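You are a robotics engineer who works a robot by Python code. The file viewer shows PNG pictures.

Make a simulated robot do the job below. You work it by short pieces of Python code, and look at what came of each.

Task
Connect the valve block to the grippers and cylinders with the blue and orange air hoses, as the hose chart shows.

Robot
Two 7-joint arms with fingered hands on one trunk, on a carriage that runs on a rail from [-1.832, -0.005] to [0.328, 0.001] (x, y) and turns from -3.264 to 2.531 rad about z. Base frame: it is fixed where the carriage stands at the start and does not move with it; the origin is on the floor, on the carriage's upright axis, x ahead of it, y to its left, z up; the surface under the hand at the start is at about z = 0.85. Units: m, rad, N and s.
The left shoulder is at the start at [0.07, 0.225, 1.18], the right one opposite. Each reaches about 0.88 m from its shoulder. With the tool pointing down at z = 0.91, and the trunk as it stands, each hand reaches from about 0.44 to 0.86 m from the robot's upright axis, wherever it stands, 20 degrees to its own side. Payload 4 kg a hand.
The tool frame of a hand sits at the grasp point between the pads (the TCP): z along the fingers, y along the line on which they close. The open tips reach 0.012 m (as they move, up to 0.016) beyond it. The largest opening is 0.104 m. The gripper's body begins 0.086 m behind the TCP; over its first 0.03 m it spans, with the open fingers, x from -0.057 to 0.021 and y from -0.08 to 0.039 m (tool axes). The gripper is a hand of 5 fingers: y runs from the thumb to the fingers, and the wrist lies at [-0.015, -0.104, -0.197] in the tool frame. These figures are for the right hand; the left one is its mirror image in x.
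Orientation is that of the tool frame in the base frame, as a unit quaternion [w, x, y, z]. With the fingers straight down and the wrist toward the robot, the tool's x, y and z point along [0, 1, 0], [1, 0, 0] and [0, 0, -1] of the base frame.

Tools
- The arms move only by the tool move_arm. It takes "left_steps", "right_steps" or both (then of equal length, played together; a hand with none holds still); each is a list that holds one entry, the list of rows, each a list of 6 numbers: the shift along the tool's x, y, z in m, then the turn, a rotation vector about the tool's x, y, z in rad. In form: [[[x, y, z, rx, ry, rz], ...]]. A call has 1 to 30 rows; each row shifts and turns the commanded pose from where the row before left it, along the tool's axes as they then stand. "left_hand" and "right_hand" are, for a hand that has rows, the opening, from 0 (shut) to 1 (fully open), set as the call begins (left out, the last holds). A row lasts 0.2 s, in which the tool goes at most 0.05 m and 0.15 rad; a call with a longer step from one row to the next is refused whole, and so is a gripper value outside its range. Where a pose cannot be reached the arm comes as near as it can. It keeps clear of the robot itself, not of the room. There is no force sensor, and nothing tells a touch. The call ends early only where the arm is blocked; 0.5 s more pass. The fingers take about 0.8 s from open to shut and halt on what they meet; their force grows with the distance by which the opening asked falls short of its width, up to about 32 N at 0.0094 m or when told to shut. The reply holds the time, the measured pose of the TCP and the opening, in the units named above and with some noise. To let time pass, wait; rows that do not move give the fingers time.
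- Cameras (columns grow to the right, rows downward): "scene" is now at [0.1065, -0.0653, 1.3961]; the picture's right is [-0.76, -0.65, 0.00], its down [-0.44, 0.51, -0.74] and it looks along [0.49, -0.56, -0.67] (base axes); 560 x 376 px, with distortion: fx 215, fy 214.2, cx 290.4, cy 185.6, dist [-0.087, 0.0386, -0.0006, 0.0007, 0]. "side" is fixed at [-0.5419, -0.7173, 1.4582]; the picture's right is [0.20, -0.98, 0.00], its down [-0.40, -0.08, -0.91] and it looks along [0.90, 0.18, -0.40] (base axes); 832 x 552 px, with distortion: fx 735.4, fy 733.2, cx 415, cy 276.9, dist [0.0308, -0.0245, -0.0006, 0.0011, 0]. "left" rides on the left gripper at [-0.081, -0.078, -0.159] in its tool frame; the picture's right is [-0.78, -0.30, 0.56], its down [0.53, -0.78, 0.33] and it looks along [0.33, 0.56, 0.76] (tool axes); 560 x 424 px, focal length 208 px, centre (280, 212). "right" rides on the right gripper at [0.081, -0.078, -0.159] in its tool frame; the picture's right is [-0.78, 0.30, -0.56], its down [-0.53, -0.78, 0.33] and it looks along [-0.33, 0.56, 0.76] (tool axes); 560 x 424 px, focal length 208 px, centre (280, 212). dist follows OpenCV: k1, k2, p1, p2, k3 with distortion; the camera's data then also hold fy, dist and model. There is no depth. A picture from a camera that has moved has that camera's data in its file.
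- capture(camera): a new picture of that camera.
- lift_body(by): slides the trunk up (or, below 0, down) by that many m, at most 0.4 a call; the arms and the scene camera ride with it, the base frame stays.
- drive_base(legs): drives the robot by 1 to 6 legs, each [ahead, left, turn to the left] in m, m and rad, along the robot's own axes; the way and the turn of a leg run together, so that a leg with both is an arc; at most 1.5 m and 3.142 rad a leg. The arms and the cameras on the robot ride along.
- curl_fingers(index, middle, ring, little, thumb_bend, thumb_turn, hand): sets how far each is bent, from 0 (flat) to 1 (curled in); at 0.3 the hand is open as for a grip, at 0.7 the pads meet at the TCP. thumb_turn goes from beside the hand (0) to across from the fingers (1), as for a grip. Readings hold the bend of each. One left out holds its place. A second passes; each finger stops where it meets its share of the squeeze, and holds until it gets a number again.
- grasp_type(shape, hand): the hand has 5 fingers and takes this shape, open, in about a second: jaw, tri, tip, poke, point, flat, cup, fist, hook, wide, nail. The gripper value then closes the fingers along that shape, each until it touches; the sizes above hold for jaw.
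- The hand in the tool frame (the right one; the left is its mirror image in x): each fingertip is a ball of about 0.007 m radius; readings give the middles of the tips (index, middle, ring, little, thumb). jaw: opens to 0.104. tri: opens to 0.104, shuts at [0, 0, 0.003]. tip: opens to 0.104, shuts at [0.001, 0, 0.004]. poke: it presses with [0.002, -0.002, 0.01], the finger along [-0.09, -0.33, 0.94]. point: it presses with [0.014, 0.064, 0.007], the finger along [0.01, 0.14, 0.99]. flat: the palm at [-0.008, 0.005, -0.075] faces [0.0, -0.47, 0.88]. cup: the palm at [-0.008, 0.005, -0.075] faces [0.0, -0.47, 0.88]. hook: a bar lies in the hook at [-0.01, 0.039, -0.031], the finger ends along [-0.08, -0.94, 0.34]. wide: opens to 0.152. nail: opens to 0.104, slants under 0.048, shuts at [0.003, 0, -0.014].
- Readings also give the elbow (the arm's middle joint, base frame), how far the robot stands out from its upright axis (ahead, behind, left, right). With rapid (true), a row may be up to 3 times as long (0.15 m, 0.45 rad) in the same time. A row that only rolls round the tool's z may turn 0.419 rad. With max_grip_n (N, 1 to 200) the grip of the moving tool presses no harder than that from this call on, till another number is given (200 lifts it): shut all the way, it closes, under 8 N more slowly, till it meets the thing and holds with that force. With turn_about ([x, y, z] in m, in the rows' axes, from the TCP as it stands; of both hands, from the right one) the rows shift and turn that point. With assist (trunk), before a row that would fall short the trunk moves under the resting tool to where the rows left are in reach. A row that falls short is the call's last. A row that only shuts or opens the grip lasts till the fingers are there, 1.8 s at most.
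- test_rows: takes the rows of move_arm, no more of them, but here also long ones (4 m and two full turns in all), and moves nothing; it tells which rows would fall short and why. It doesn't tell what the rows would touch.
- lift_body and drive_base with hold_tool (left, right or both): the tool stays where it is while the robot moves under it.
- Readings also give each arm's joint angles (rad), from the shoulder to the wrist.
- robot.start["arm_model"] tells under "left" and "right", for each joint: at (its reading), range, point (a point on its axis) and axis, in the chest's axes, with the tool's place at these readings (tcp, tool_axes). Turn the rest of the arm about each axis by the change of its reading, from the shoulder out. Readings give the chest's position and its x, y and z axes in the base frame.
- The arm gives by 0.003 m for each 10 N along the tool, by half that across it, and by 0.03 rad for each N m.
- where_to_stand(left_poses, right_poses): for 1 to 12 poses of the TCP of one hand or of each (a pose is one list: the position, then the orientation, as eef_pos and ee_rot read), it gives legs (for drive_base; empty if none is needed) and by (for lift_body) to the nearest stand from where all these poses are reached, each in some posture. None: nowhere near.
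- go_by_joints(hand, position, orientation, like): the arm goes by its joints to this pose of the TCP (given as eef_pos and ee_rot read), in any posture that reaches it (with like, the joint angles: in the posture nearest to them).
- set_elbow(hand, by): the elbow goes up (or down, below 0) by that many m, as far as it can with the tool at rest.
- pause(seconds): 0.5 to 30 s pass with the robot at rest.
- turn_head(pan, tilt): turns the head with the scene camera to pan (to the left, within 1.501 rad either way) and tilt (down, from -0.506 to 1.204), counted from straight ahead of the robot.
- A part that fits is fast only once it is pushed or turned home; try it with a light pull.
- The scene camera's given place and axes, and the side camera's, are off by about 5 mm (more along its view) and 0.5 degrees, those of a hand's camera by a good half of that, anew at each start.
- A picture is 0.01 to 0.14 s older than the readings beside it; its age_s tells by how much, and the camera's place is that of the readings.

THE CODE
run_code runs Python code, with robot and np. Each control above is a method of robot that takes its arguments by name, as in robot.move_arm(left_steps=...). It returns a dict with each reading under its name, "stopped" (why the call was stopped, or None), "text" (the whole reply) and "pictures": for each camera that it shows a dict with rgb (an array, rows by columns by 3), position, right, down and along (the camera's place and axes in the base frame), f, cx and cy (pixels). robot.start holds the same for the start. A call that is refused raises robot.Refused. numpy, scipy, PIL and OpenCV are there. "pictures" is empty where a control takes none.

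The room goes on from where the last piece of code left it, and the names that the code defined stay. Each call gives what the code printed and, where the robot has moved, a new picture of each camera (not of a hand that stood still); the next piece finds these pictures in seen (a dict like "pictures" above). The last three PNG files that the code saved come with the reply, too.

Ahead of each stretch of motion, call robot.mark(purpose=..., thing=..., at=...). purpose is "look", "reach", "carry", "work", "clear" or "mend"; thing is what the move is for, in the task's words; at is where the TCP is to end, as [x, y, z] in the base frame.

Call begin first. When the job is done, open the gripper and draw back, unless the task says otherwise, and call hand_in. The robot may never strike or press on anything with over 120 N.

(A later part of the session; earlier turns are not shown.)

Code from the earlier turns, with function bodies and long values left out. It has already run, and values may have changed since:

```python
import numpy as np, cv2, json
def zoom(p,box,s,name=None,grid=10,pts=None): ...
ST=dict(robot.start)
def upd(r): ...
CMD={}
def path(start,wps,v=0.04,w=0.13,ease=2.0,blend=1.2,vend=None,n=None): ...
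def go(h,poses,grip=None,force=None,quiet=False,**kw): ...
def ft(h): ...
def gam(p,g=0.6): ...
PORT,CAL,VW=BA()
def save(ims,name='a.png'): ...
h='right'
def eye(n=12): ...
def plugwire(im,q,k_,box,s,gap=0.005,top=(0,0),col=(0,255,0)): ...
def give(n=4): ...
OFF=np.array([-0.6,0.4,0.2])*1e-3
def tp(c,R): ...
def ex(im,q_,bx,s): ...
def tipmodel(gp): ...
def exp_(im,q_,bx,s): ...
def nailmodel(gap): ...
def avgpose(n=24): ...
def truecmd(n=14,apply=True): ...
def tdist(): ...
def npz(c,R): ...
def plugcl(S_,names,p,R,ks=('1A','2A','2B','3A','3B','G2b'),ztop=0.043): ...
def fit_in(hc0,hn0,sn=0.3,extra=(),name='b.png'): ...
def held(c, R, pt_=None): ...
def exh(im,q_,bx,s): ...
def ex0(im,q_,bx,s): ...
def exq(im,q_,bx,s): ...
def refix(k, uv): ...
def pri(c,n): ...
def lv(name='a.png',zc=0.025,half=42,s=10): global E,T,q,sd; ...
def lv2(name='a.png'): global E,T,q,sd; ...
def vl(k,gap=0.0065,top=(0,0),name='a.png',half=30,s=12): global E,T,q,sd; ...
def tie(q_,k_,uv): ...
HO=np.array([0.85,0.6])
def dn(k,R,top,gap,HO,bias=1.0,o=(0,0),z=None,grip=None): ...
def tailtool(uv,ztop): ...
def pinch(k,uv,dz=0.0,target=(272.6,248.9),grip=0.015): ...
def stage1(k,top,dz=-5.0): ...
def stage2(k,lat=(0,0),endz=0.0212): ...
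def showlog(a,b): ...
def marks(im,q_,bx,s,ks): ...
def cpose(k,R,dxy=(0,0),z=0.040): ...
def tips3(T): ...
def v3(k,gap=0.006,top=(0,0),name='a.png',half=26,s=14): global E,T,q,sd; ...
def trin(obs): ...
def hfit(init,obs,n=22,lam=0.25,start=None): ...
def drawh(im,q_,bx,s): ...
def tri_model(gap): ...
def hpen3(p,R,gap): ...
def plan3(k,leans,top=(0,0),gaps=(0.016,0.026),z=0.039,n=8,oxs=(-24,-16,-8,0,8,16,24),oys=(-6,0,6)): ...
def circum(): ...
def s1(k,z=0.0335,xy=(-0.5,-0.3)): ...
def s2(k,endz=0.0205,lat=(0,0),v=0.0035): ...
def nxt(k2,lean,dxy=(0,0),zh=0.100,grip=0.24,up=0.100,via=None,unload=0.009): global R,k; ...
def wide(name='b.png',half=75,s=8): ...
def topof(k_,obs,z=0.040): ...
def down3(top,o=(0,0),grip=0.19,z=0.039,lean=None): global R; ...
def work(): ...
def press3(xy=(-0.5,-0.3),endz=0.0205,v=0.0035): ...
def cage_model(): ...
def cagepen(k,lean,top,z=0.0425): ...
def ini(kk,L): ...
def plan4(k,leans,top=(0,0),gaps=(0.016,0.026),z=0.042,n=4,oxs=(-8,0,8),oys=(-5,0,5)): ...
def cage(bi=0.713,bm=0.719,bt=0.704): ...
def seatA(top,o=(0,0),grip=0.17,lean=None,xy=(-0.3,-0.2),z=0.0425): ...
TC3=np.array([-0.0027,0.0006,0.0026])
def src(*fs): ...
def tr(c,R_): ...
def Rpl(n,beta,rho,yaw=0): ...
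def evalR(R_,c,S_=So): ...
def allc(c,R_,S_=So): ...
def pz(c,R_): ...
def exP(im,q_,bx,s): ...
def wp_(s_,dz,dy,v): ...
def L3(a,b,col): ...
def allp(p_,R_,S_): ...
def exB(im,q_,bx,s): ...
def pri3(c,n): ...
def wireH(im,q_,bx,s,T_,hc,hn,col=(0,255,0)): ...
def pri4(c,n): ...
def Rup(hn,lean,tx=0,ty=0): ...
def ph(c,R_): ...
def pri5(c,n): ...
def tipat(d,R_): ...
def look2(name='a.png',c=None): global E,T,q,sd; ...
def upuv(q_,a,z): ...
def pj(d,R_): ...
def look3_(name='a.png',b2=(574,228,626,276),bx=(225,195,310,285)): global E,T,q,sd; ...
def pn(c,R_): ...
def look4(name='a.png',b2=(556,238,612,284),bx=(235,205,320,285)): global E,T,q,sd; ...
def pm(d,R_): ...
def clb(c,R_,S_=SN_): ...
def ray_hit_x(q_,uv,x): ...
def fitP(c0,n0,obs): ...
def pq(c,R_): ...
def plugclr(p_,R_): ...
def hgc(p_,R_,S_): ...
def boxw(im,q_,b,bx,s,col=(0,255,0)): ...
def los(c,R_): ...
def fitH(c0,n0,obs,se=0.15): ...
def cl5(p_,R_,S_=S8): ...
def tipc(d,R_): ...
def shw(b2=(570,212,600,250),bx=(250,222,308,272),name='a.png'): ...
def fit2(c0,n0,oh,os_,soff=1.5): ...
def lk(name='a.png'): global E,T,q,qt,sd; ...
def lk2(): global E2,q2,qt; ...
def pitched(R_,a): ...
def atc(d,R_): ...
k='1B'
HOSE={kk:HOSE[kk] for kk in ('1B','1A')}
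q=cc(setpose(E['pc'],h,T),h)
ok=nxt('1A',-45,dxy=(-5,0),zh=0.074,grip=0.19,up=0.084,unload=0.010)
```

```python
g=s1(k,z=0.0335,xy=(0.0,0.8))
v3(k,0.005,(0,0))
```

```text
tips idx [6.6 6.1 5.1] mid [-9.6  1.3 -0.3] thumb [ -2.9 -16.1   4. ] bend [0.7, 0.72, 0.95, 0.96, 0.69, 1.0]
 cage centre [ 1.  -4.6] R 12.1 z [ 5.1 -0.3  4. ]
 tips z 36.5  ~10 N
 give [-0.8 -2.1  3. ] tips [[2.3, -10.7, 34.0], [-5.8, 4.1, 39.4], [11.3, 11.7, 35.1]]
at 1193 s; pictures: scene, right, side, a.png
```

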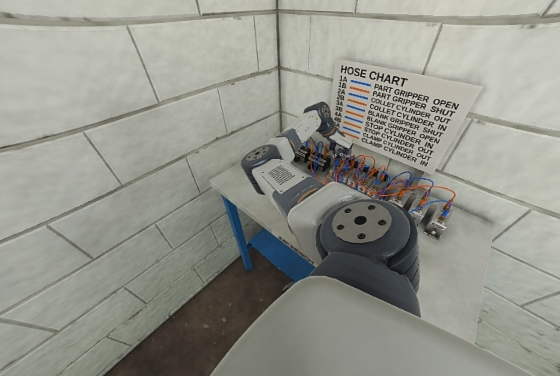

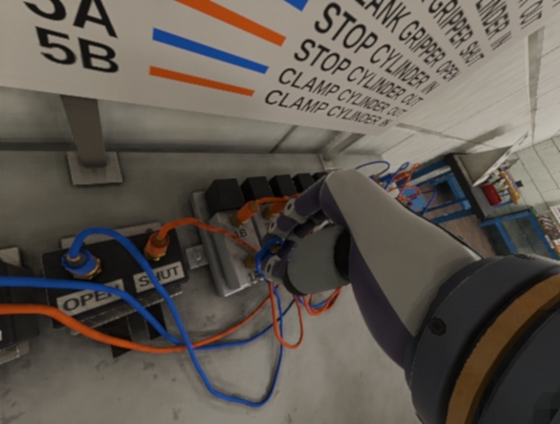

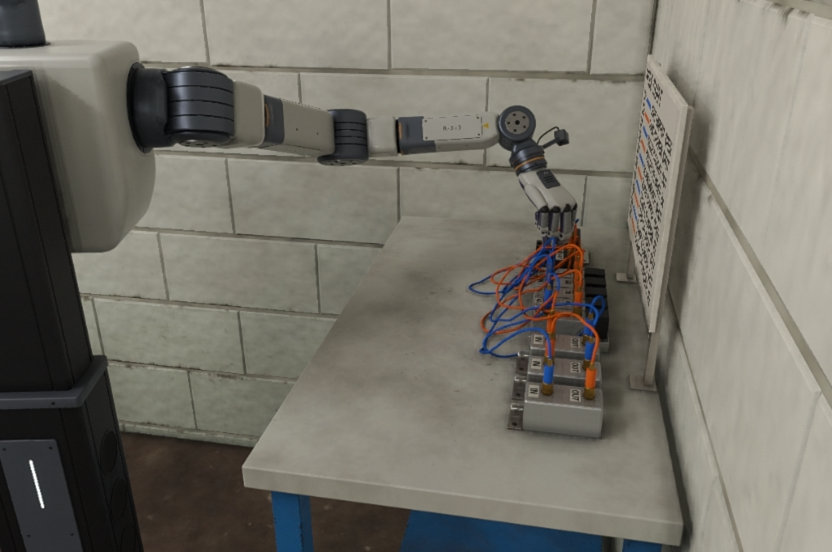

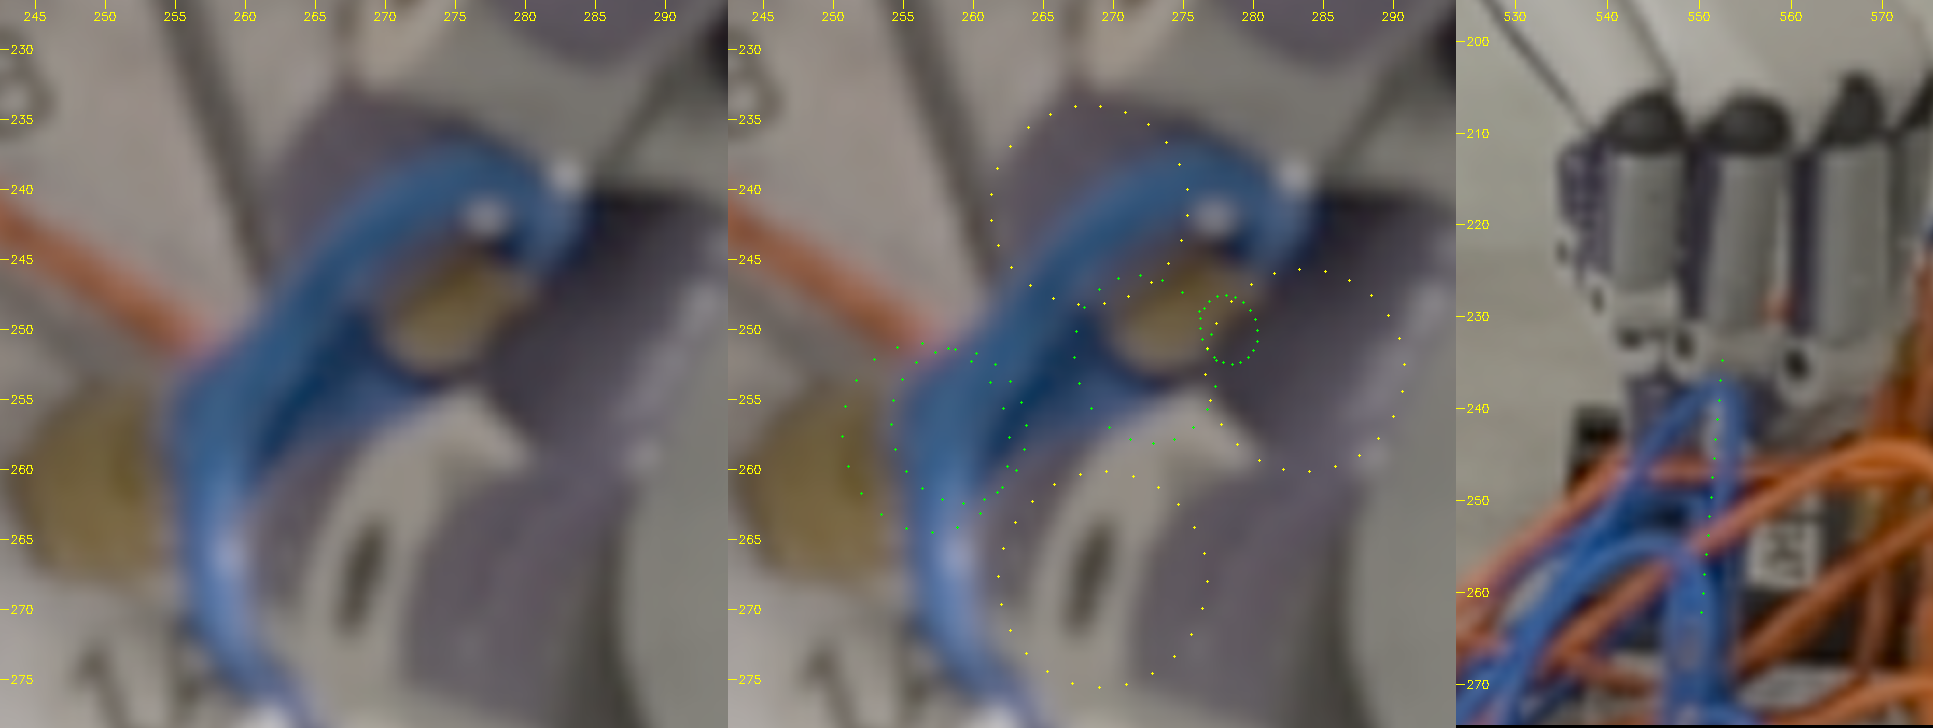

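```python
wide('b.png',half=45,s=12)
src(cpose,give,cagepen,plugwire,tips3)
print(TC3,OFF,HO)
print(((HOSE['1A']-PORT['1A'])*1e3)[:60:3].round(0).tolist())
print({kk:((PORT[kk]-PORT['1A'])*1e3).round(1).tolist() for kk in ['1B','2A','2B']})
```

```text
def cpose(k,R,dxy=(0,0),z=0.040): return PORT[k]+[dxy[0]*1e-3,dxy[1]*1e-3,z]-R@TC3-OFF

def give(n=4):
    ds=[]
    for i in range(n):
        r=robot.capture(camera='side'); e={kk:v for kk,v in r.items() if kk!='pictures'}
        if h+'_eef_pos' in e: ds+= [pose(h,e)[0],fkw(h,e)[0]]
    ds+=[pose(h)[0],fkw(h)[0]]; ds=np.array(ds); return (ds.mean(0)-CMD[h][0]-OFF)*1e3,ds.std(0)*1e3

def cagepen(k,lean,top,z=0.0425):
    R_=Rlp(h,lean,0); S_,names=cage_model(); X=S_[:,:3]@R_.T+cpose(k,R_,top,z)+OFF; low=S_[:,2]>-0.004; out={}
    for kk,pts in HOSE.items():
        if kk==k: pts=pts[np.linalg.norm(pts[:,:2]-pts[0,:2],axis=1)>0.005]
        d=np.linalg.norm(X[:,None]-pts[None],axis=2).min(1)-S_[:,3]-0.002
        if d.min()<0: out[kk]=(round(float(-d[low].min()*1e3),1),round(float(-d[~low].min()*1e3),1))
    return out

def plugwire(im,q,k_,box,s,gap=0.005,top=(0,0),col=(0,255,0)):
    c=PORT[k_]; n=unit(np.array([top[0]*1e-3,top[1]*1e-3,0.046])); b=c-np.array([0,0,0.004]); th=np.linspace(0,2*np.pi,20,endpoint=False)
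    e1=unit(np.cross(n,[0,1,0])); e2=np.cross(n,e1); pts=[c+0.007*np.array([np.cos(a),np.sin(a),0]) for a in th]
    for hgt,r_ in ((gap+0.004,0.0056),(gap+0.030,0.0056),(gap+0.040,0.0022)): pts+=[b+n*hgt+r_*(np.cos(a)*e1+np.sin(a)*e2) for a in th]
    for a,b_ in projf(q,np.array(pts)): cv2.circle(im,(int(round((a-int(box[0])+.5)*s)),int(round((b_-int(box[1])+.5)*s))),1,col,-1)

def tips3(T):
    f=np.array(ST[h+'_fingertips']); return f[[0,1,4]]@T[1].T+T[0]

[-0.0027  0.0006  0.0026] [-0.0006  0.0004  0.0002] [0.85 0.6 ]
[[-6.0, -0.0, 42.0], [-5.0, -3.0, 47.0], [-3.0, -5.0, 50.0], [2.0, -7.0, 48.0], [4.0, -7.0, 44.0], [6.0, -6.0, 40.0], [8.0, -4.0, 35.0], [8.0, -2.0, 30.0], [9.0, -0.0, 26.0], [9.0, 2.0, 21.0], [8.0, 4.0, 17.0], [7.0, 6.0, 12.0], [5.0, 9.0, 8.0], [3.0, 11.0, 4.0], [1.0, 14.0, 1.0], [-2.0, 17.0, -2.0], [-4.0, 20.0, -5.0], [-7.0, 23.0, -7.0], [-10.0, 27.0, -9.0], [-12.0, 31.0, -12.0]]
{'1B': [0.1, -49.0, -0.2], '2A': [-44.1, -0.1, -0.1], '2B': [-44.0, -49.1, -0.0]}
at 1193 s; pictures: b.png
```

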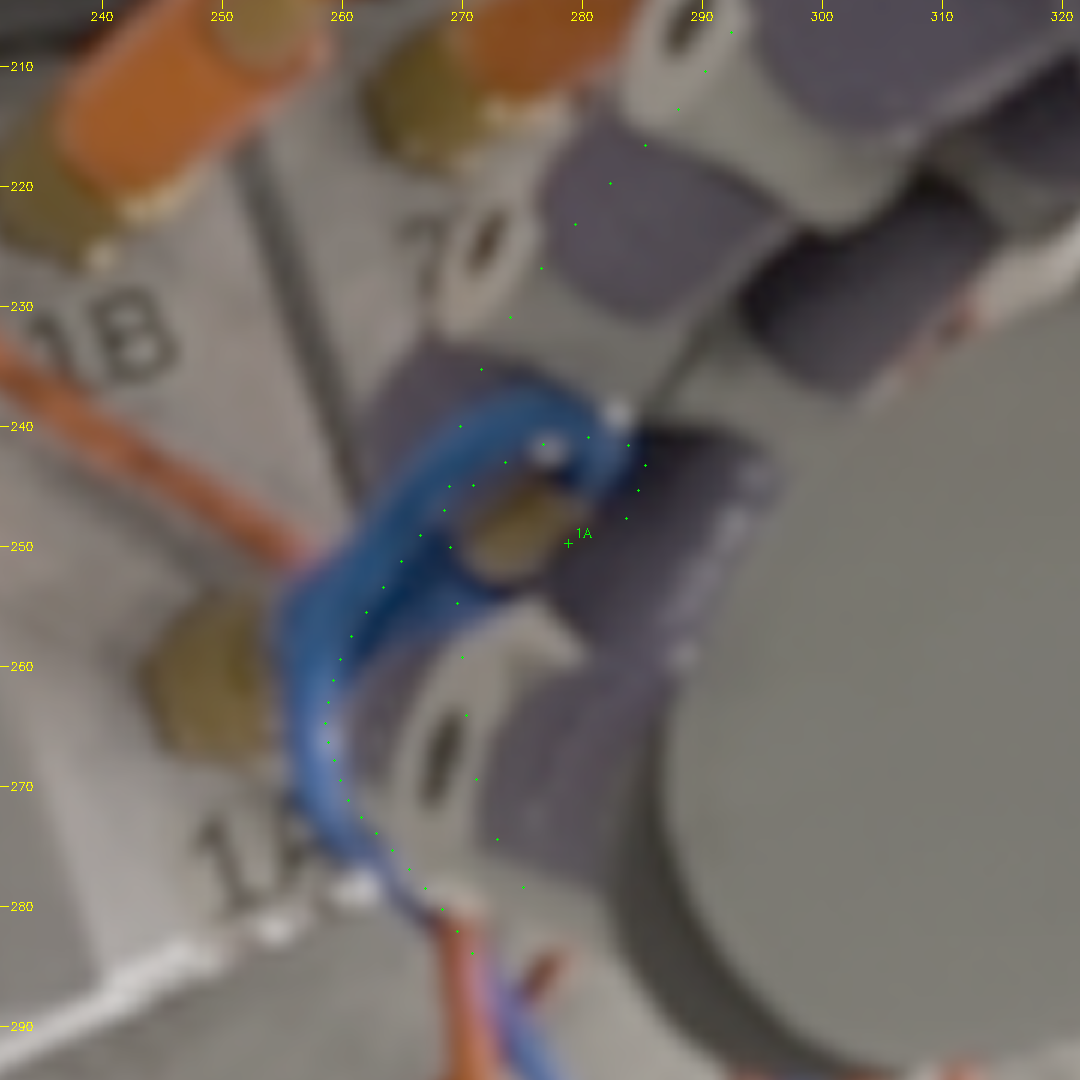

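```python
r=robot.capture(camera='right')
print([kk for kk in r.keys()])
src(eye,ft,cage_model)
im=zoom(gam(q,.55),(215,195,325,330),8,grid=10)
sd_=seen['side']
im2=zoom(gam(sd_,.6),(520,205,590,284),13,grid=10)
save([im,im2],'b.png')
print(np.array(ST['right_fingertips'])*1e3)
print({kk:v for kk,v in ST.items() if 'right' in kk and kk not in ('right_fingertips',)})
```

```text
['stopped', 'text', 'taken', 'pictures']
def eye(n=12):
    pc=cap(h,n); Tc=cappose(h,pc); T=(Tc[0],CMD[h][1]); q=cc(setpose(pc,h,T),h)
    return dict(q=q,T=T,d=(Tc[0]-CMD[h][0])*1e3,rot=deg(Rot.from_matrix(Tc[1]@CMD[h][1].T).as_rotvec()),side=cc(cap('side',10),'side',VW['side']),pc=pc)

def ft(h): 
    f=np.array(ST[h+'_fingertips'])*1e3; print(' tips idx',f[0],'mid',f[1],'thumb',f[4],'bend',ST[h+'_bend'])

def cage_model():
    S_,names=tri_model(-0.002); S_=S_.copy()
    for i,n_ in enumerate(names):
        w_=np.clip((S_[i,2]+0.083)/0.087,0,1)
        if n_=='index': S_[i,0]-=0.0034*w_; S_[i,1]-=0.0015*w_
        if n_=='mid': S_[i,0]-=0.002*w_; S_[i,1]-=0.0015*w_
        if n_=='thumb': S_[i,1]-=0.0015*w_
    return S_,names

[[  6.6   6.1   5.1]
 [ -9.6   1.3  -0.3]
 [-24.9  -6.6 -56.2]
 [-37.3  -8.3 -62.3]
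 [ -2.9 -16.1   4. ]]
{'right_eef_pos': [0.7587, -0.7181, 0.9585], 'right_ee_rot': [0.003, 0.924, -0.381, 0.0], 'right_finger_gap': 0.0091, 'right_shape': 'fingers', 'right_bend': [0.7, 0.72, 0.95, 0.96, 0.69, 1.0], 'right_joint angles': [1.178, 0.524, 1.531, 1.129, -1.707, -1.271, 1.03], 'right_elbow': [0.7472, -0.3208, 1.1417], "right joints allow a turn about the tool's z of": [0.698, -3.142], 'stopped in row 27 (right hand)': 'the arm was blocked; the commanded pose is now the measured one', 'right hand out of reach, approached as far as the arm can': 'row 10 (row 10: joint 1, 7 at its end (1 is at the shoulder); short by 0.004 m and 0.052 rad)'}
at 1193 s; pictures: b.png
```

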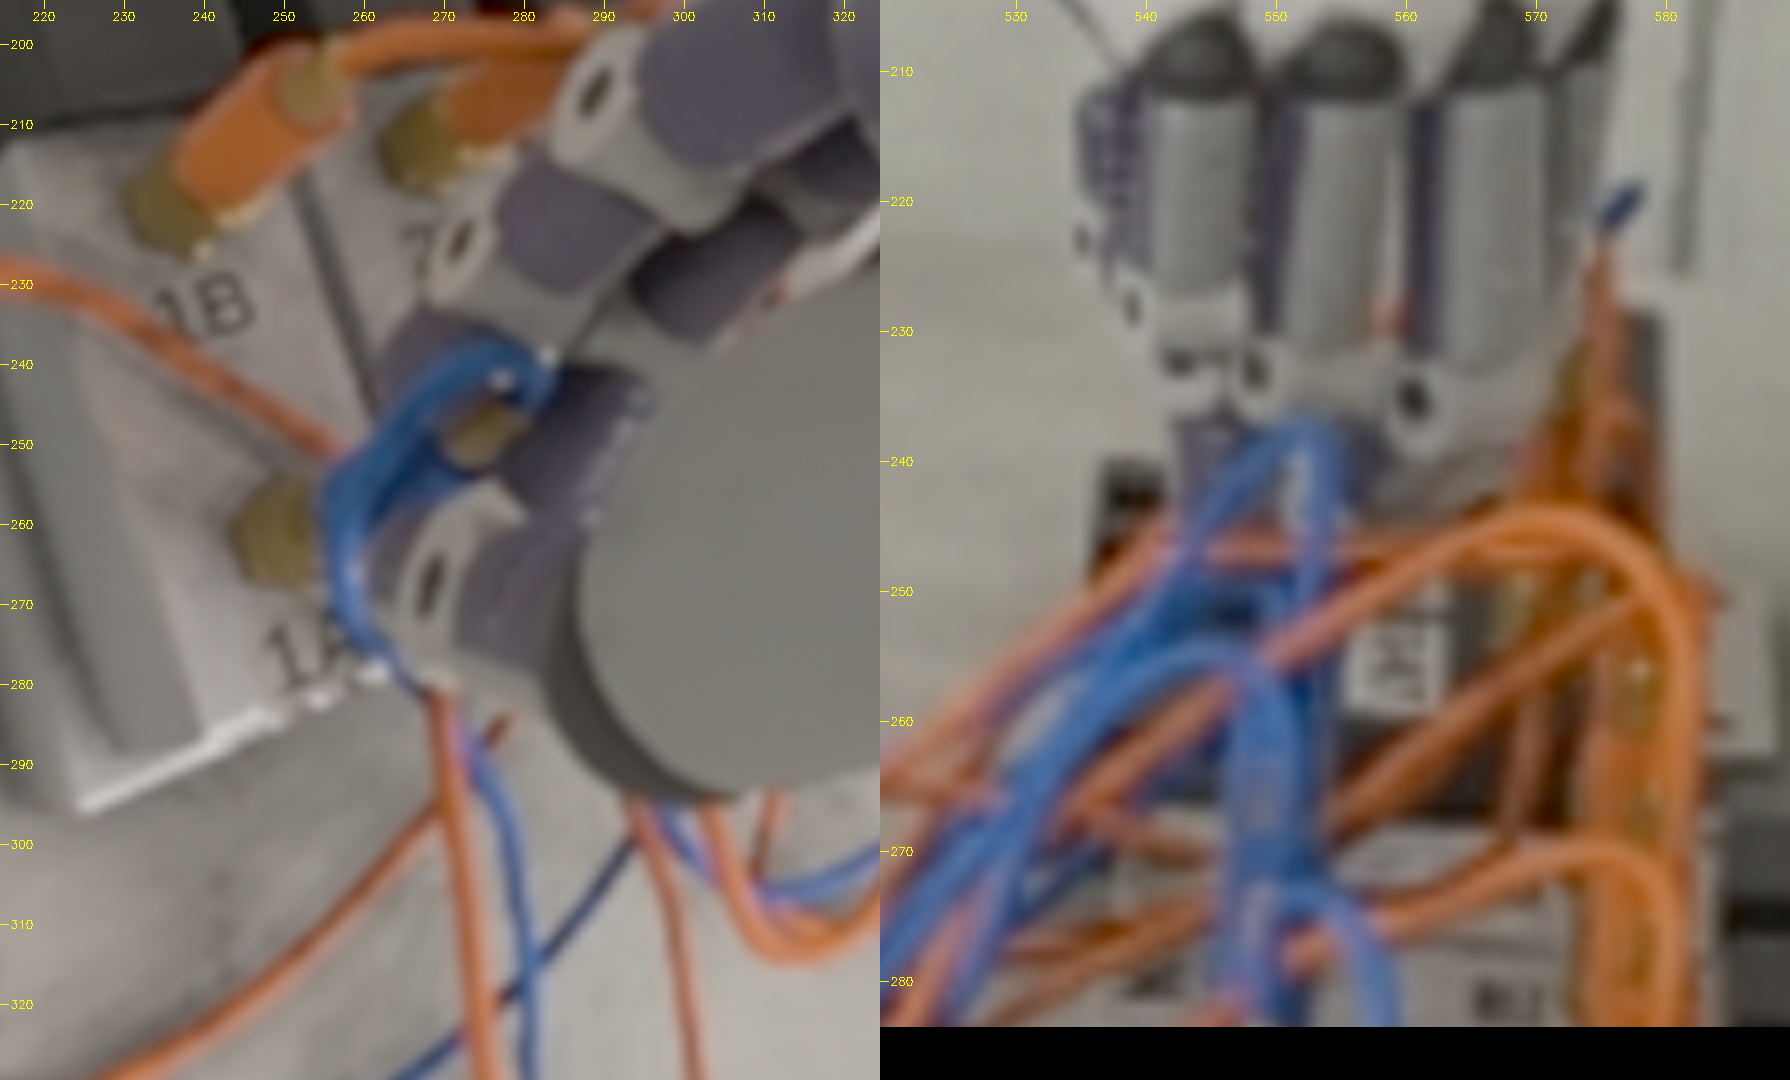

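```python
robot.mark(purpose='mend',thing='blue hose plug at valve port 1A',at=list(map(float,PORT['1A']+[0,0,0.04])))
p,R=CMD[h]
go(h,path(CMD[h],[(p+[-0.0005,-0.001,0.0065],R,0.003)],ease=1),quiet=True); ft(h); circum()
v3(k,0.0055,(-1,-3))
```

```text
tips idx [5.3 2.9 3.4] mid [-10.    4.4  -0.3] thumb [-2.2 -9.7  4.3] bend [0.71, 0.72, 0.95, 0.96, 0.7, 1.0]
 cage centre [-2.8 -0.8] R 8.9 z [ 3.4 -0.3  4.3]
 give [ 0.2 -1.   0.5] tips [[3.6, -8.0, 39.4], [-8.3, 1.8, 43.1], [7.2, 6.2, 38.5]]
at 1194 s; pictures: scene, right, side, a.png
```

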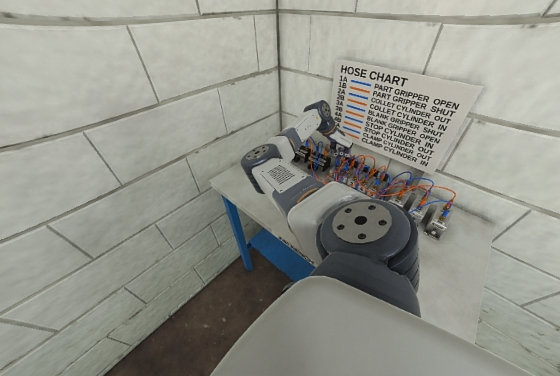

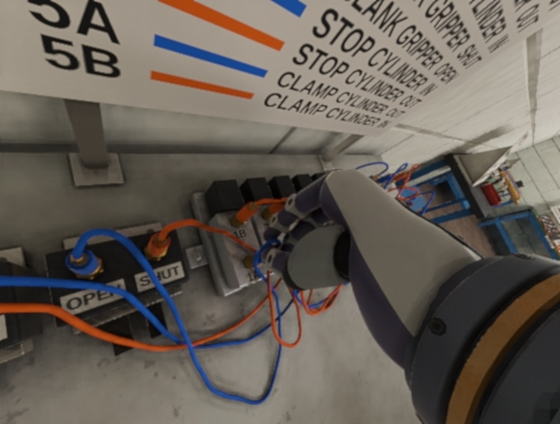

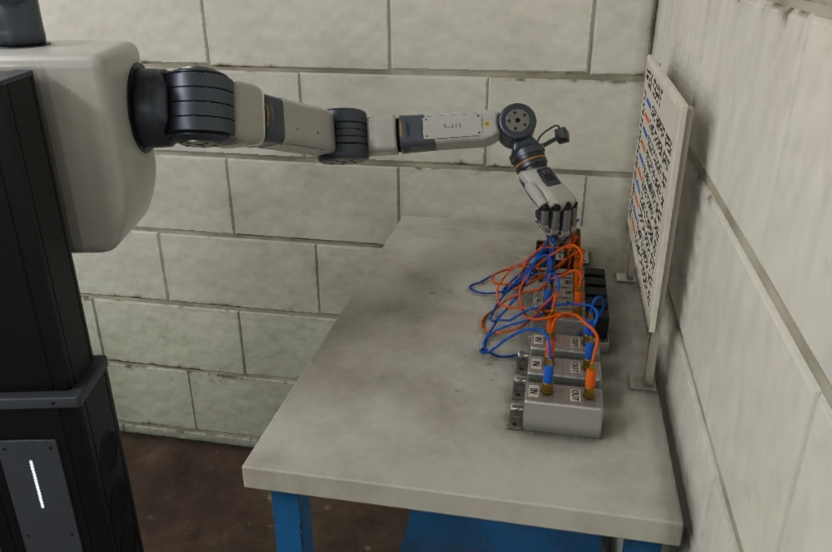

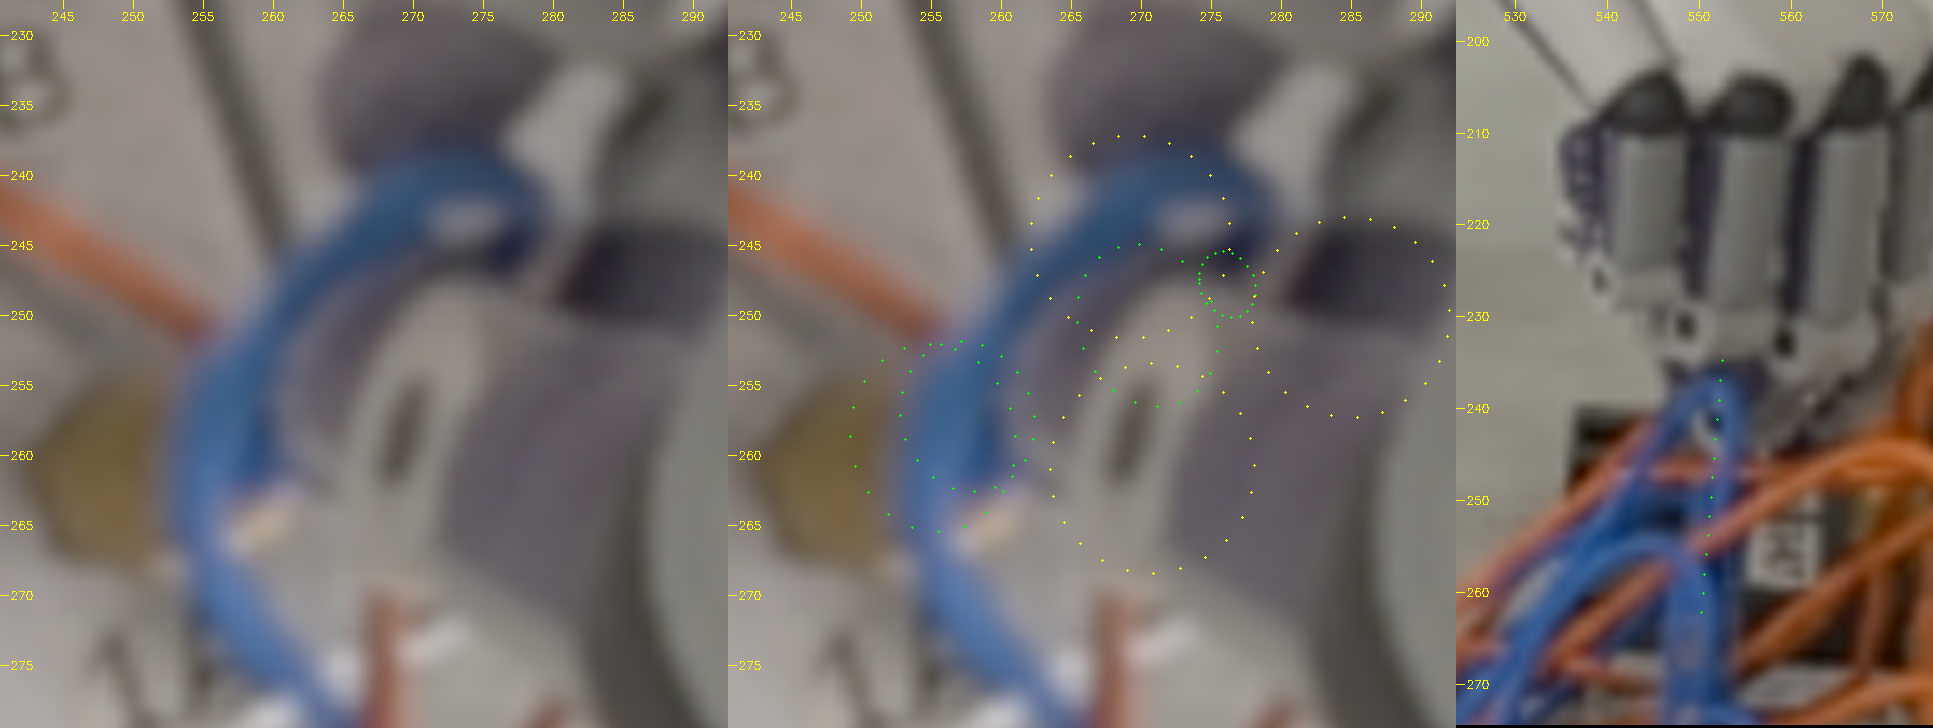

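```python
for i in range(2):
    r=upd(robot.pause(seconds=0.5)); ft(h); circum()
v3(k,0.0055,(-1,-3))
```

```text
tips idx [5.6 7.1 4. ] mid [-11.4   5.3   1.9] thumb [-0.6 -7.8  2.6] bend [0.7, 0.71, 0.95, 0.96, 0.7, 1.0]
 cage centre [-2.4  1.7] R 9.7 z [4.  1.9 2.6]
 tips idx [7.5 6.  3.6] mid [-10.2   2.3  -0.1] thumb [ 0.2 -8.8  2.9] bend [0.69, 0.72, 0.95, 0.96, 0.69, 1.0]
 cage centre [-0.7  0.8] R 9.7 z [ 3.6 -0.1  2.9]
 give [ 0.2 -0.9  0.4] tips [[3.0, -11.7, 39.2], [-6.9, 3.4, 42.9], [8.3, 3.9, 39.9]]
at 1196 s; pictures: scene, side, a.png
```

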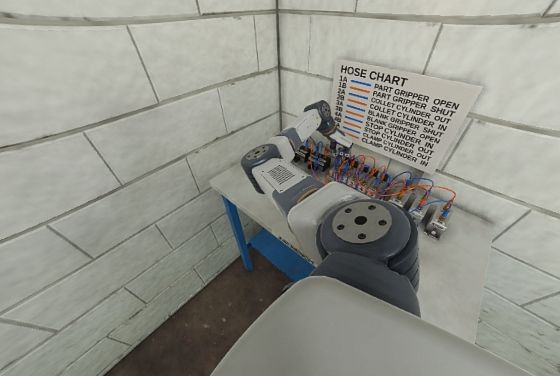

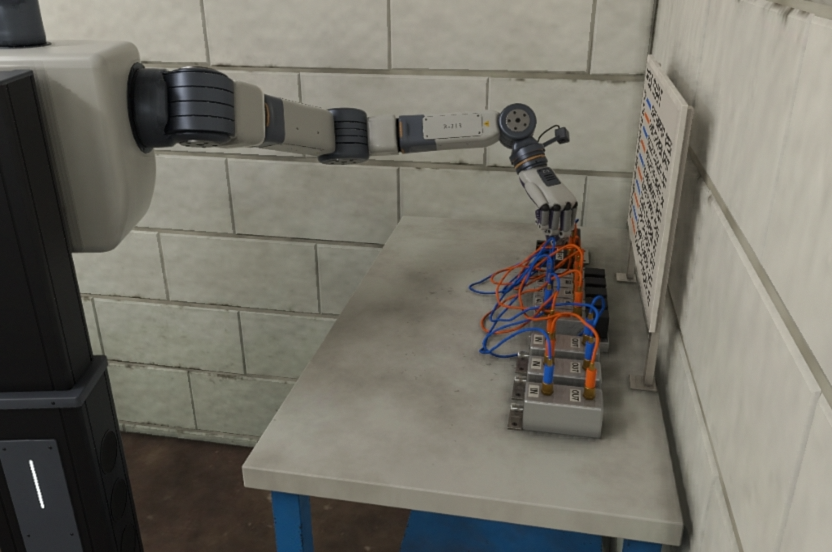

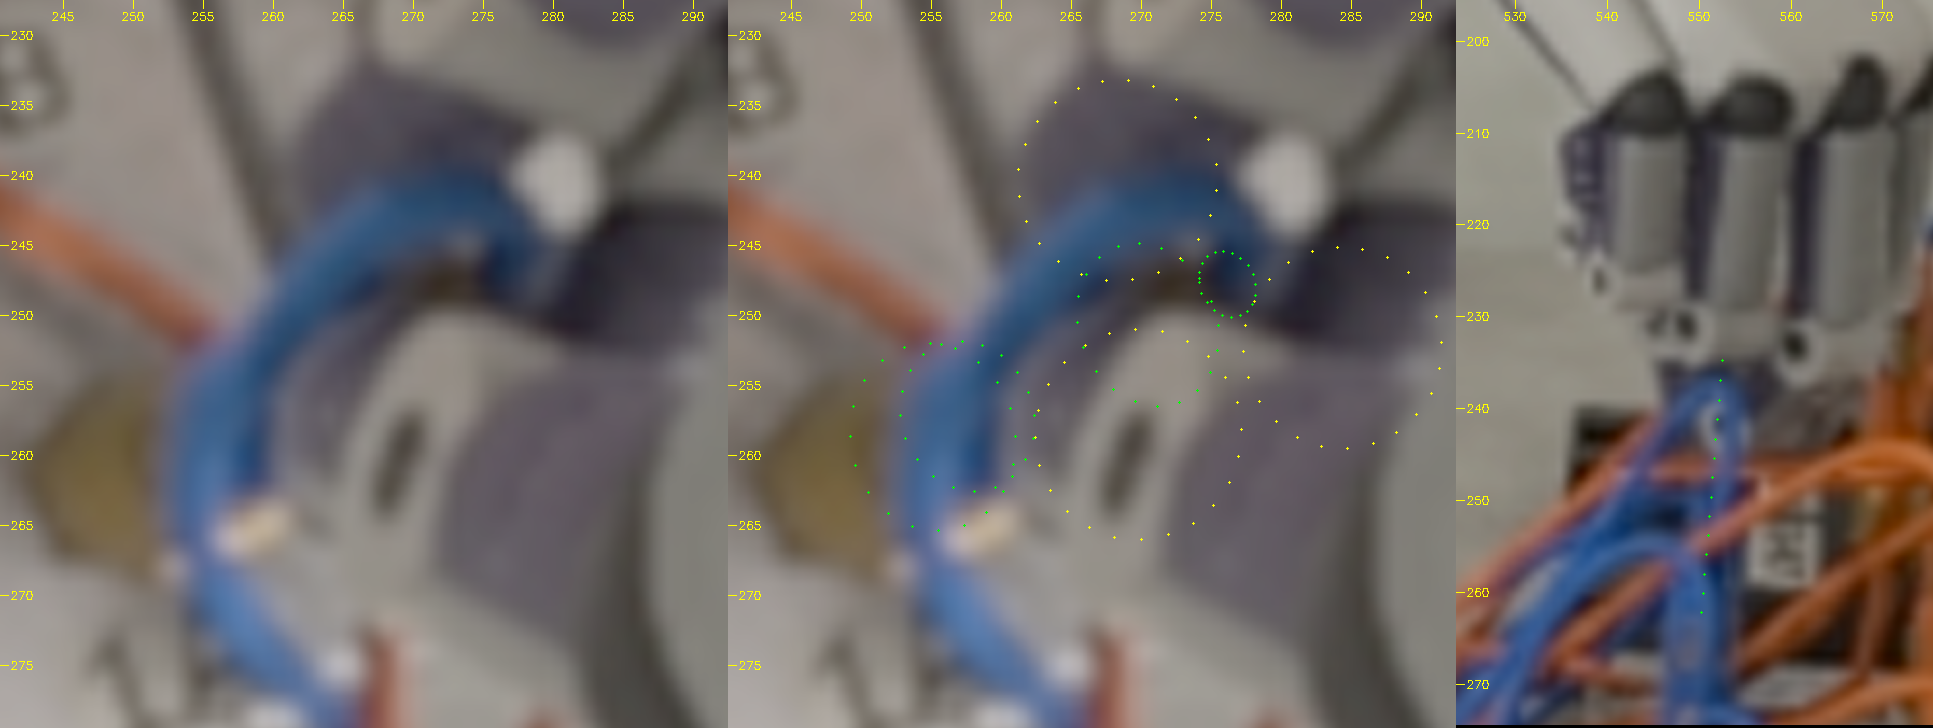

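```python
work()
cage(0.698,0.712,0.699)
r=upd(robot.pause(seconds=0.5)); ft(h); circum()
v3(k,0.0055,(0,-2))
```

```text
tips idx [6.5 7.5 3.3] mid [-11.9   4.5   2. ] thumb [-0.4 -8.7  4. ] bend [0.7, 0.71, 0.95, 0.96, 0.7, 1.0]
 cage centre [-2.   1.5] R 10.4 z [3.3 2.  4. ]
 tips idx [6.2 9.4 3.4] mid [-10.3   5.5   2.2] thumb [-0.4 -8.7  4. ] bend [0.68, 0.71, 0.95, 0.96, 0.7, 1.0]
 cage centre [-0.7  1.7] R 10.4 z [3.4 2.2 4. ]
 give [-0.2 -0.8  0.3] tips [[-0.5, -13.1, 39.3], [-9.5, 1.3, 40.5], [7.6, 4.3, 38.7]]
at 1198 s; pictures: scene, side, a.png
```

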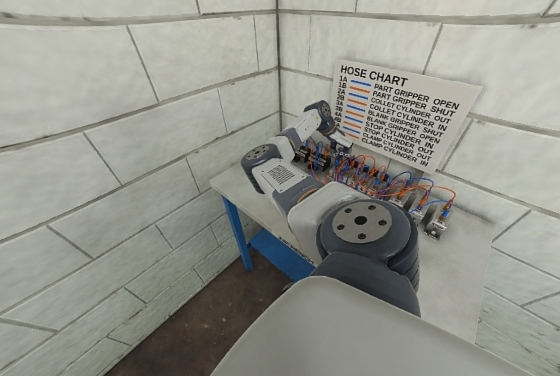

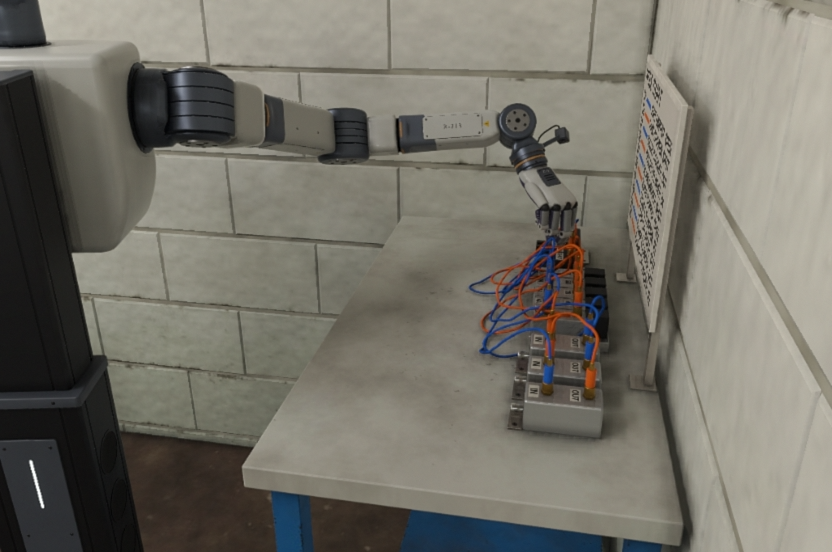

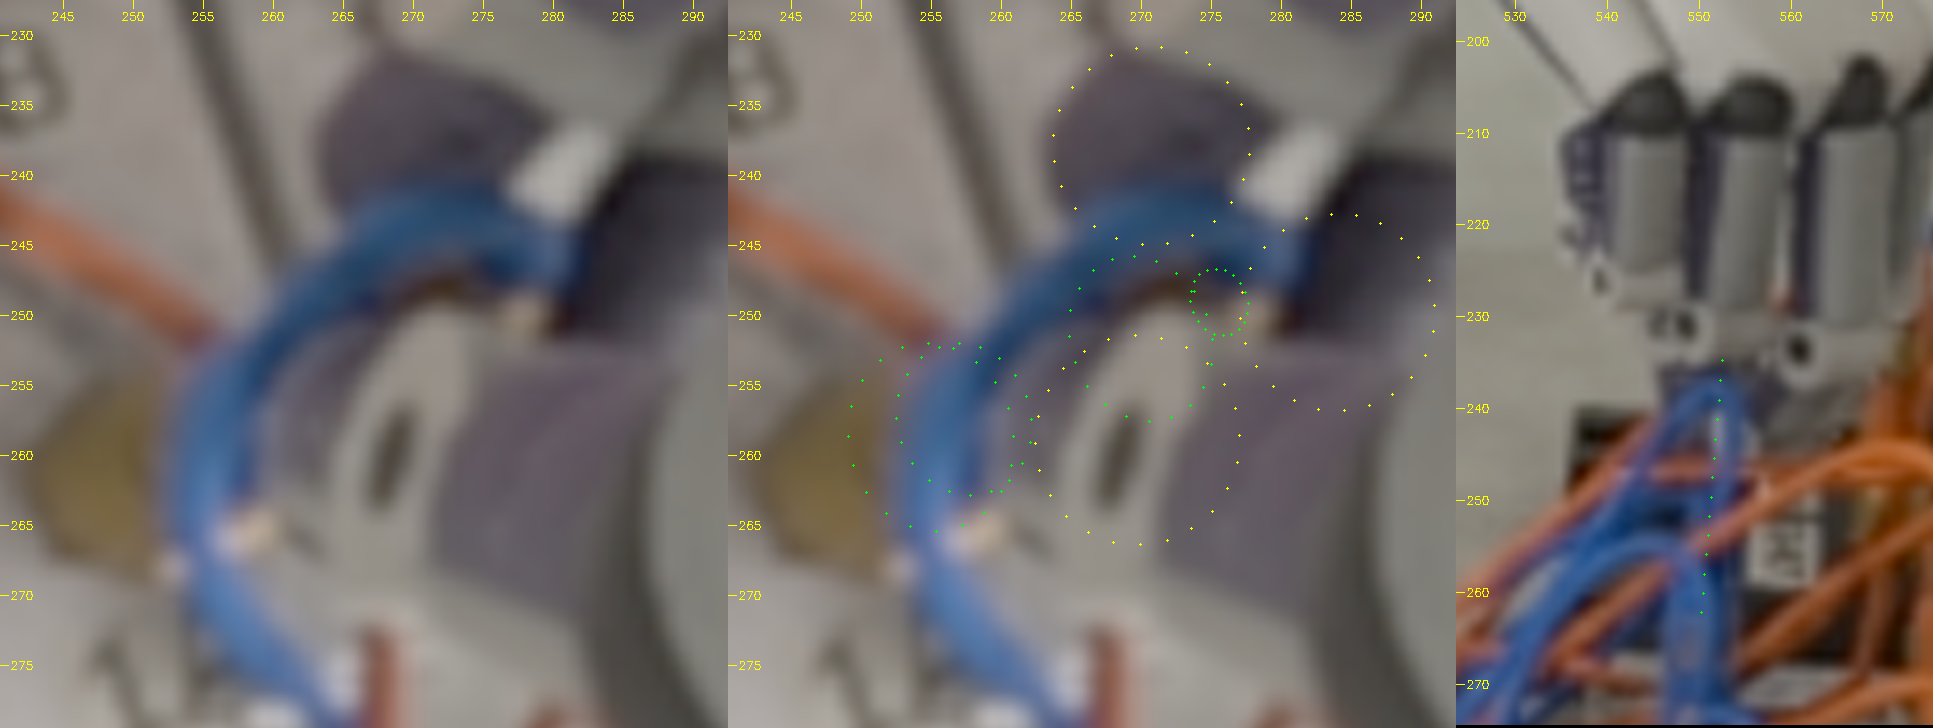

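```python
cage(0.702,0.714,0.706)
p,R=CMD[h]
go(h,path(CMD[h],[(p+[0.0002,0.0008,-0.003],R,0.002),(p+[0.0008,0.0026,-0.005],R,0.002)],ease=1),quiet=True); ft(h); circum()
r=upd(robot.pause(seconds=0.5)); ft(h); circum()
v3(k,0.0055,(0,0))
```

```text
tips idx [4.9 7.6 3.7] mid [-10.3   5.5   2.2] thumb [-0.6 -8.7  3.4] bend [0.69, 0.71, 0.95, 0.96, 0.69, 1.0]
 cage centre [-1.9  0.8] R 9.6 z [3.7 2.2 3.4]
 tips idx [4.9 6.5 4.2] mid [-11.9   3.   -0.2] thumb [-0.6 -8.3  0.9] bend [0.7, 0.72, 0.95, 0.96, 0.67, 1.0]
 cage centre [-2.7  0.9] R 9.4 z [ 4.2 -0.2  0.9]
 tips idx [4.9 6.5 4.2] mid [-11.9   3.   -0.2] thumb [-1.2 -9.   1.7] bend [0.7, 0.72, 0.95, 0.96, 0.67, 1.0]
 cage centre [-2.6  0.5] R 9.6 z [ 4.2 -0.2  1.7]
 give [-0.8 -1.5  3.1] tips [[1.1, -7.9, 36.5], [-8.3, 6.4, 40.9], [7.7, 7.4, 39.0]]
at 1200 s; pictures: scene, side, a.png
```

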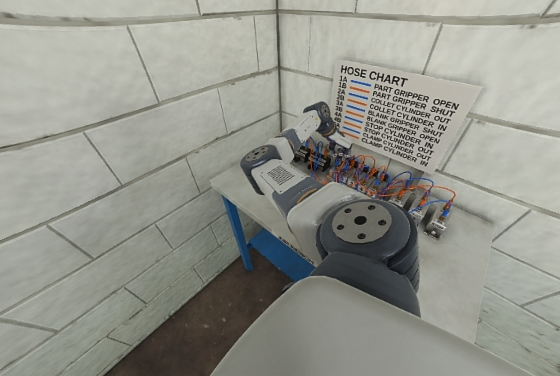

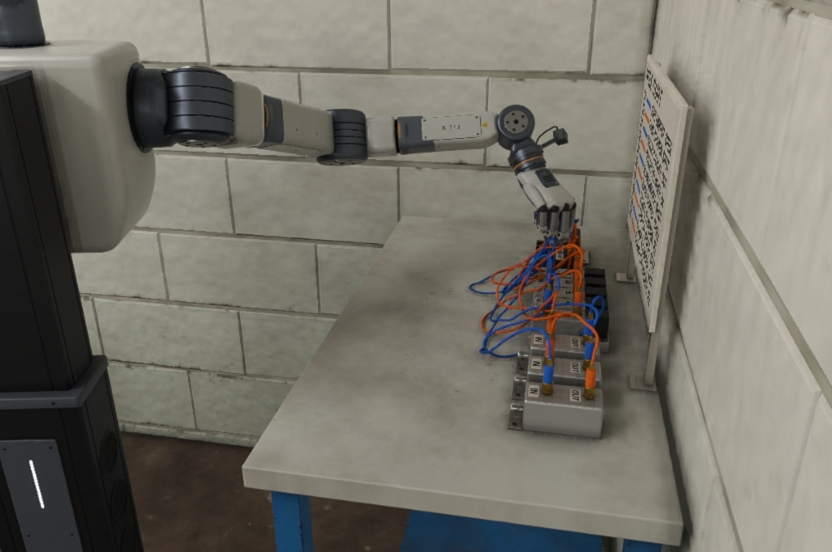

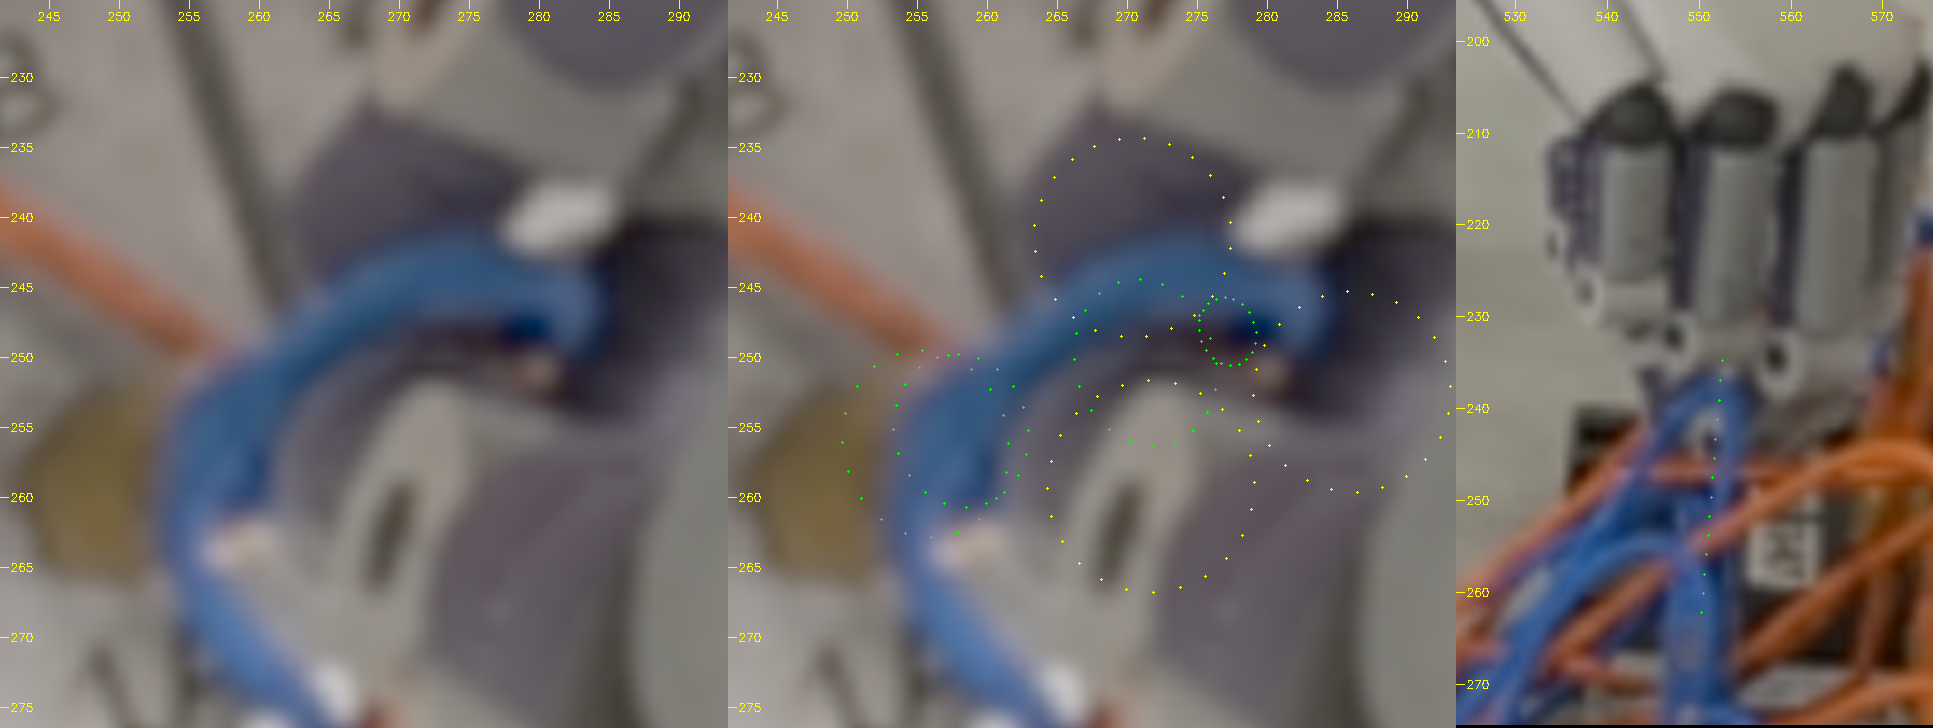

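```python
print(((CMD[h][0]+OFF+CMD[h][1]@TC3)-PORT[k])*1e3)
g=s2(k,endz=0.028,lat=(0.2,-1.2),v=0.003)
v3(k,0.002,(0,0))
```

```text
[ 0.3  2.4 35. ]
 tips idx [5.  8.3 4.1] mid [-8.   2.3  1. ] thumb [ 0.3 -9.3  1.1] bend [0.69, 0.72, 0.95, 0.96, 0.66, 1.0]
 cage centre [ 1.  -0.1] R 9.3 z [4.1 1.  1.1]
 tips z 35.0  ~23 N
 give [-1.3 -0.6  7. ] tips [[-0.2, -10.0, 33.5], [-5.1, 3.4, 36.6], [9.0, 5.8, 36.5]]
at 1202 s; pictures: scene, right, side, a.png
```

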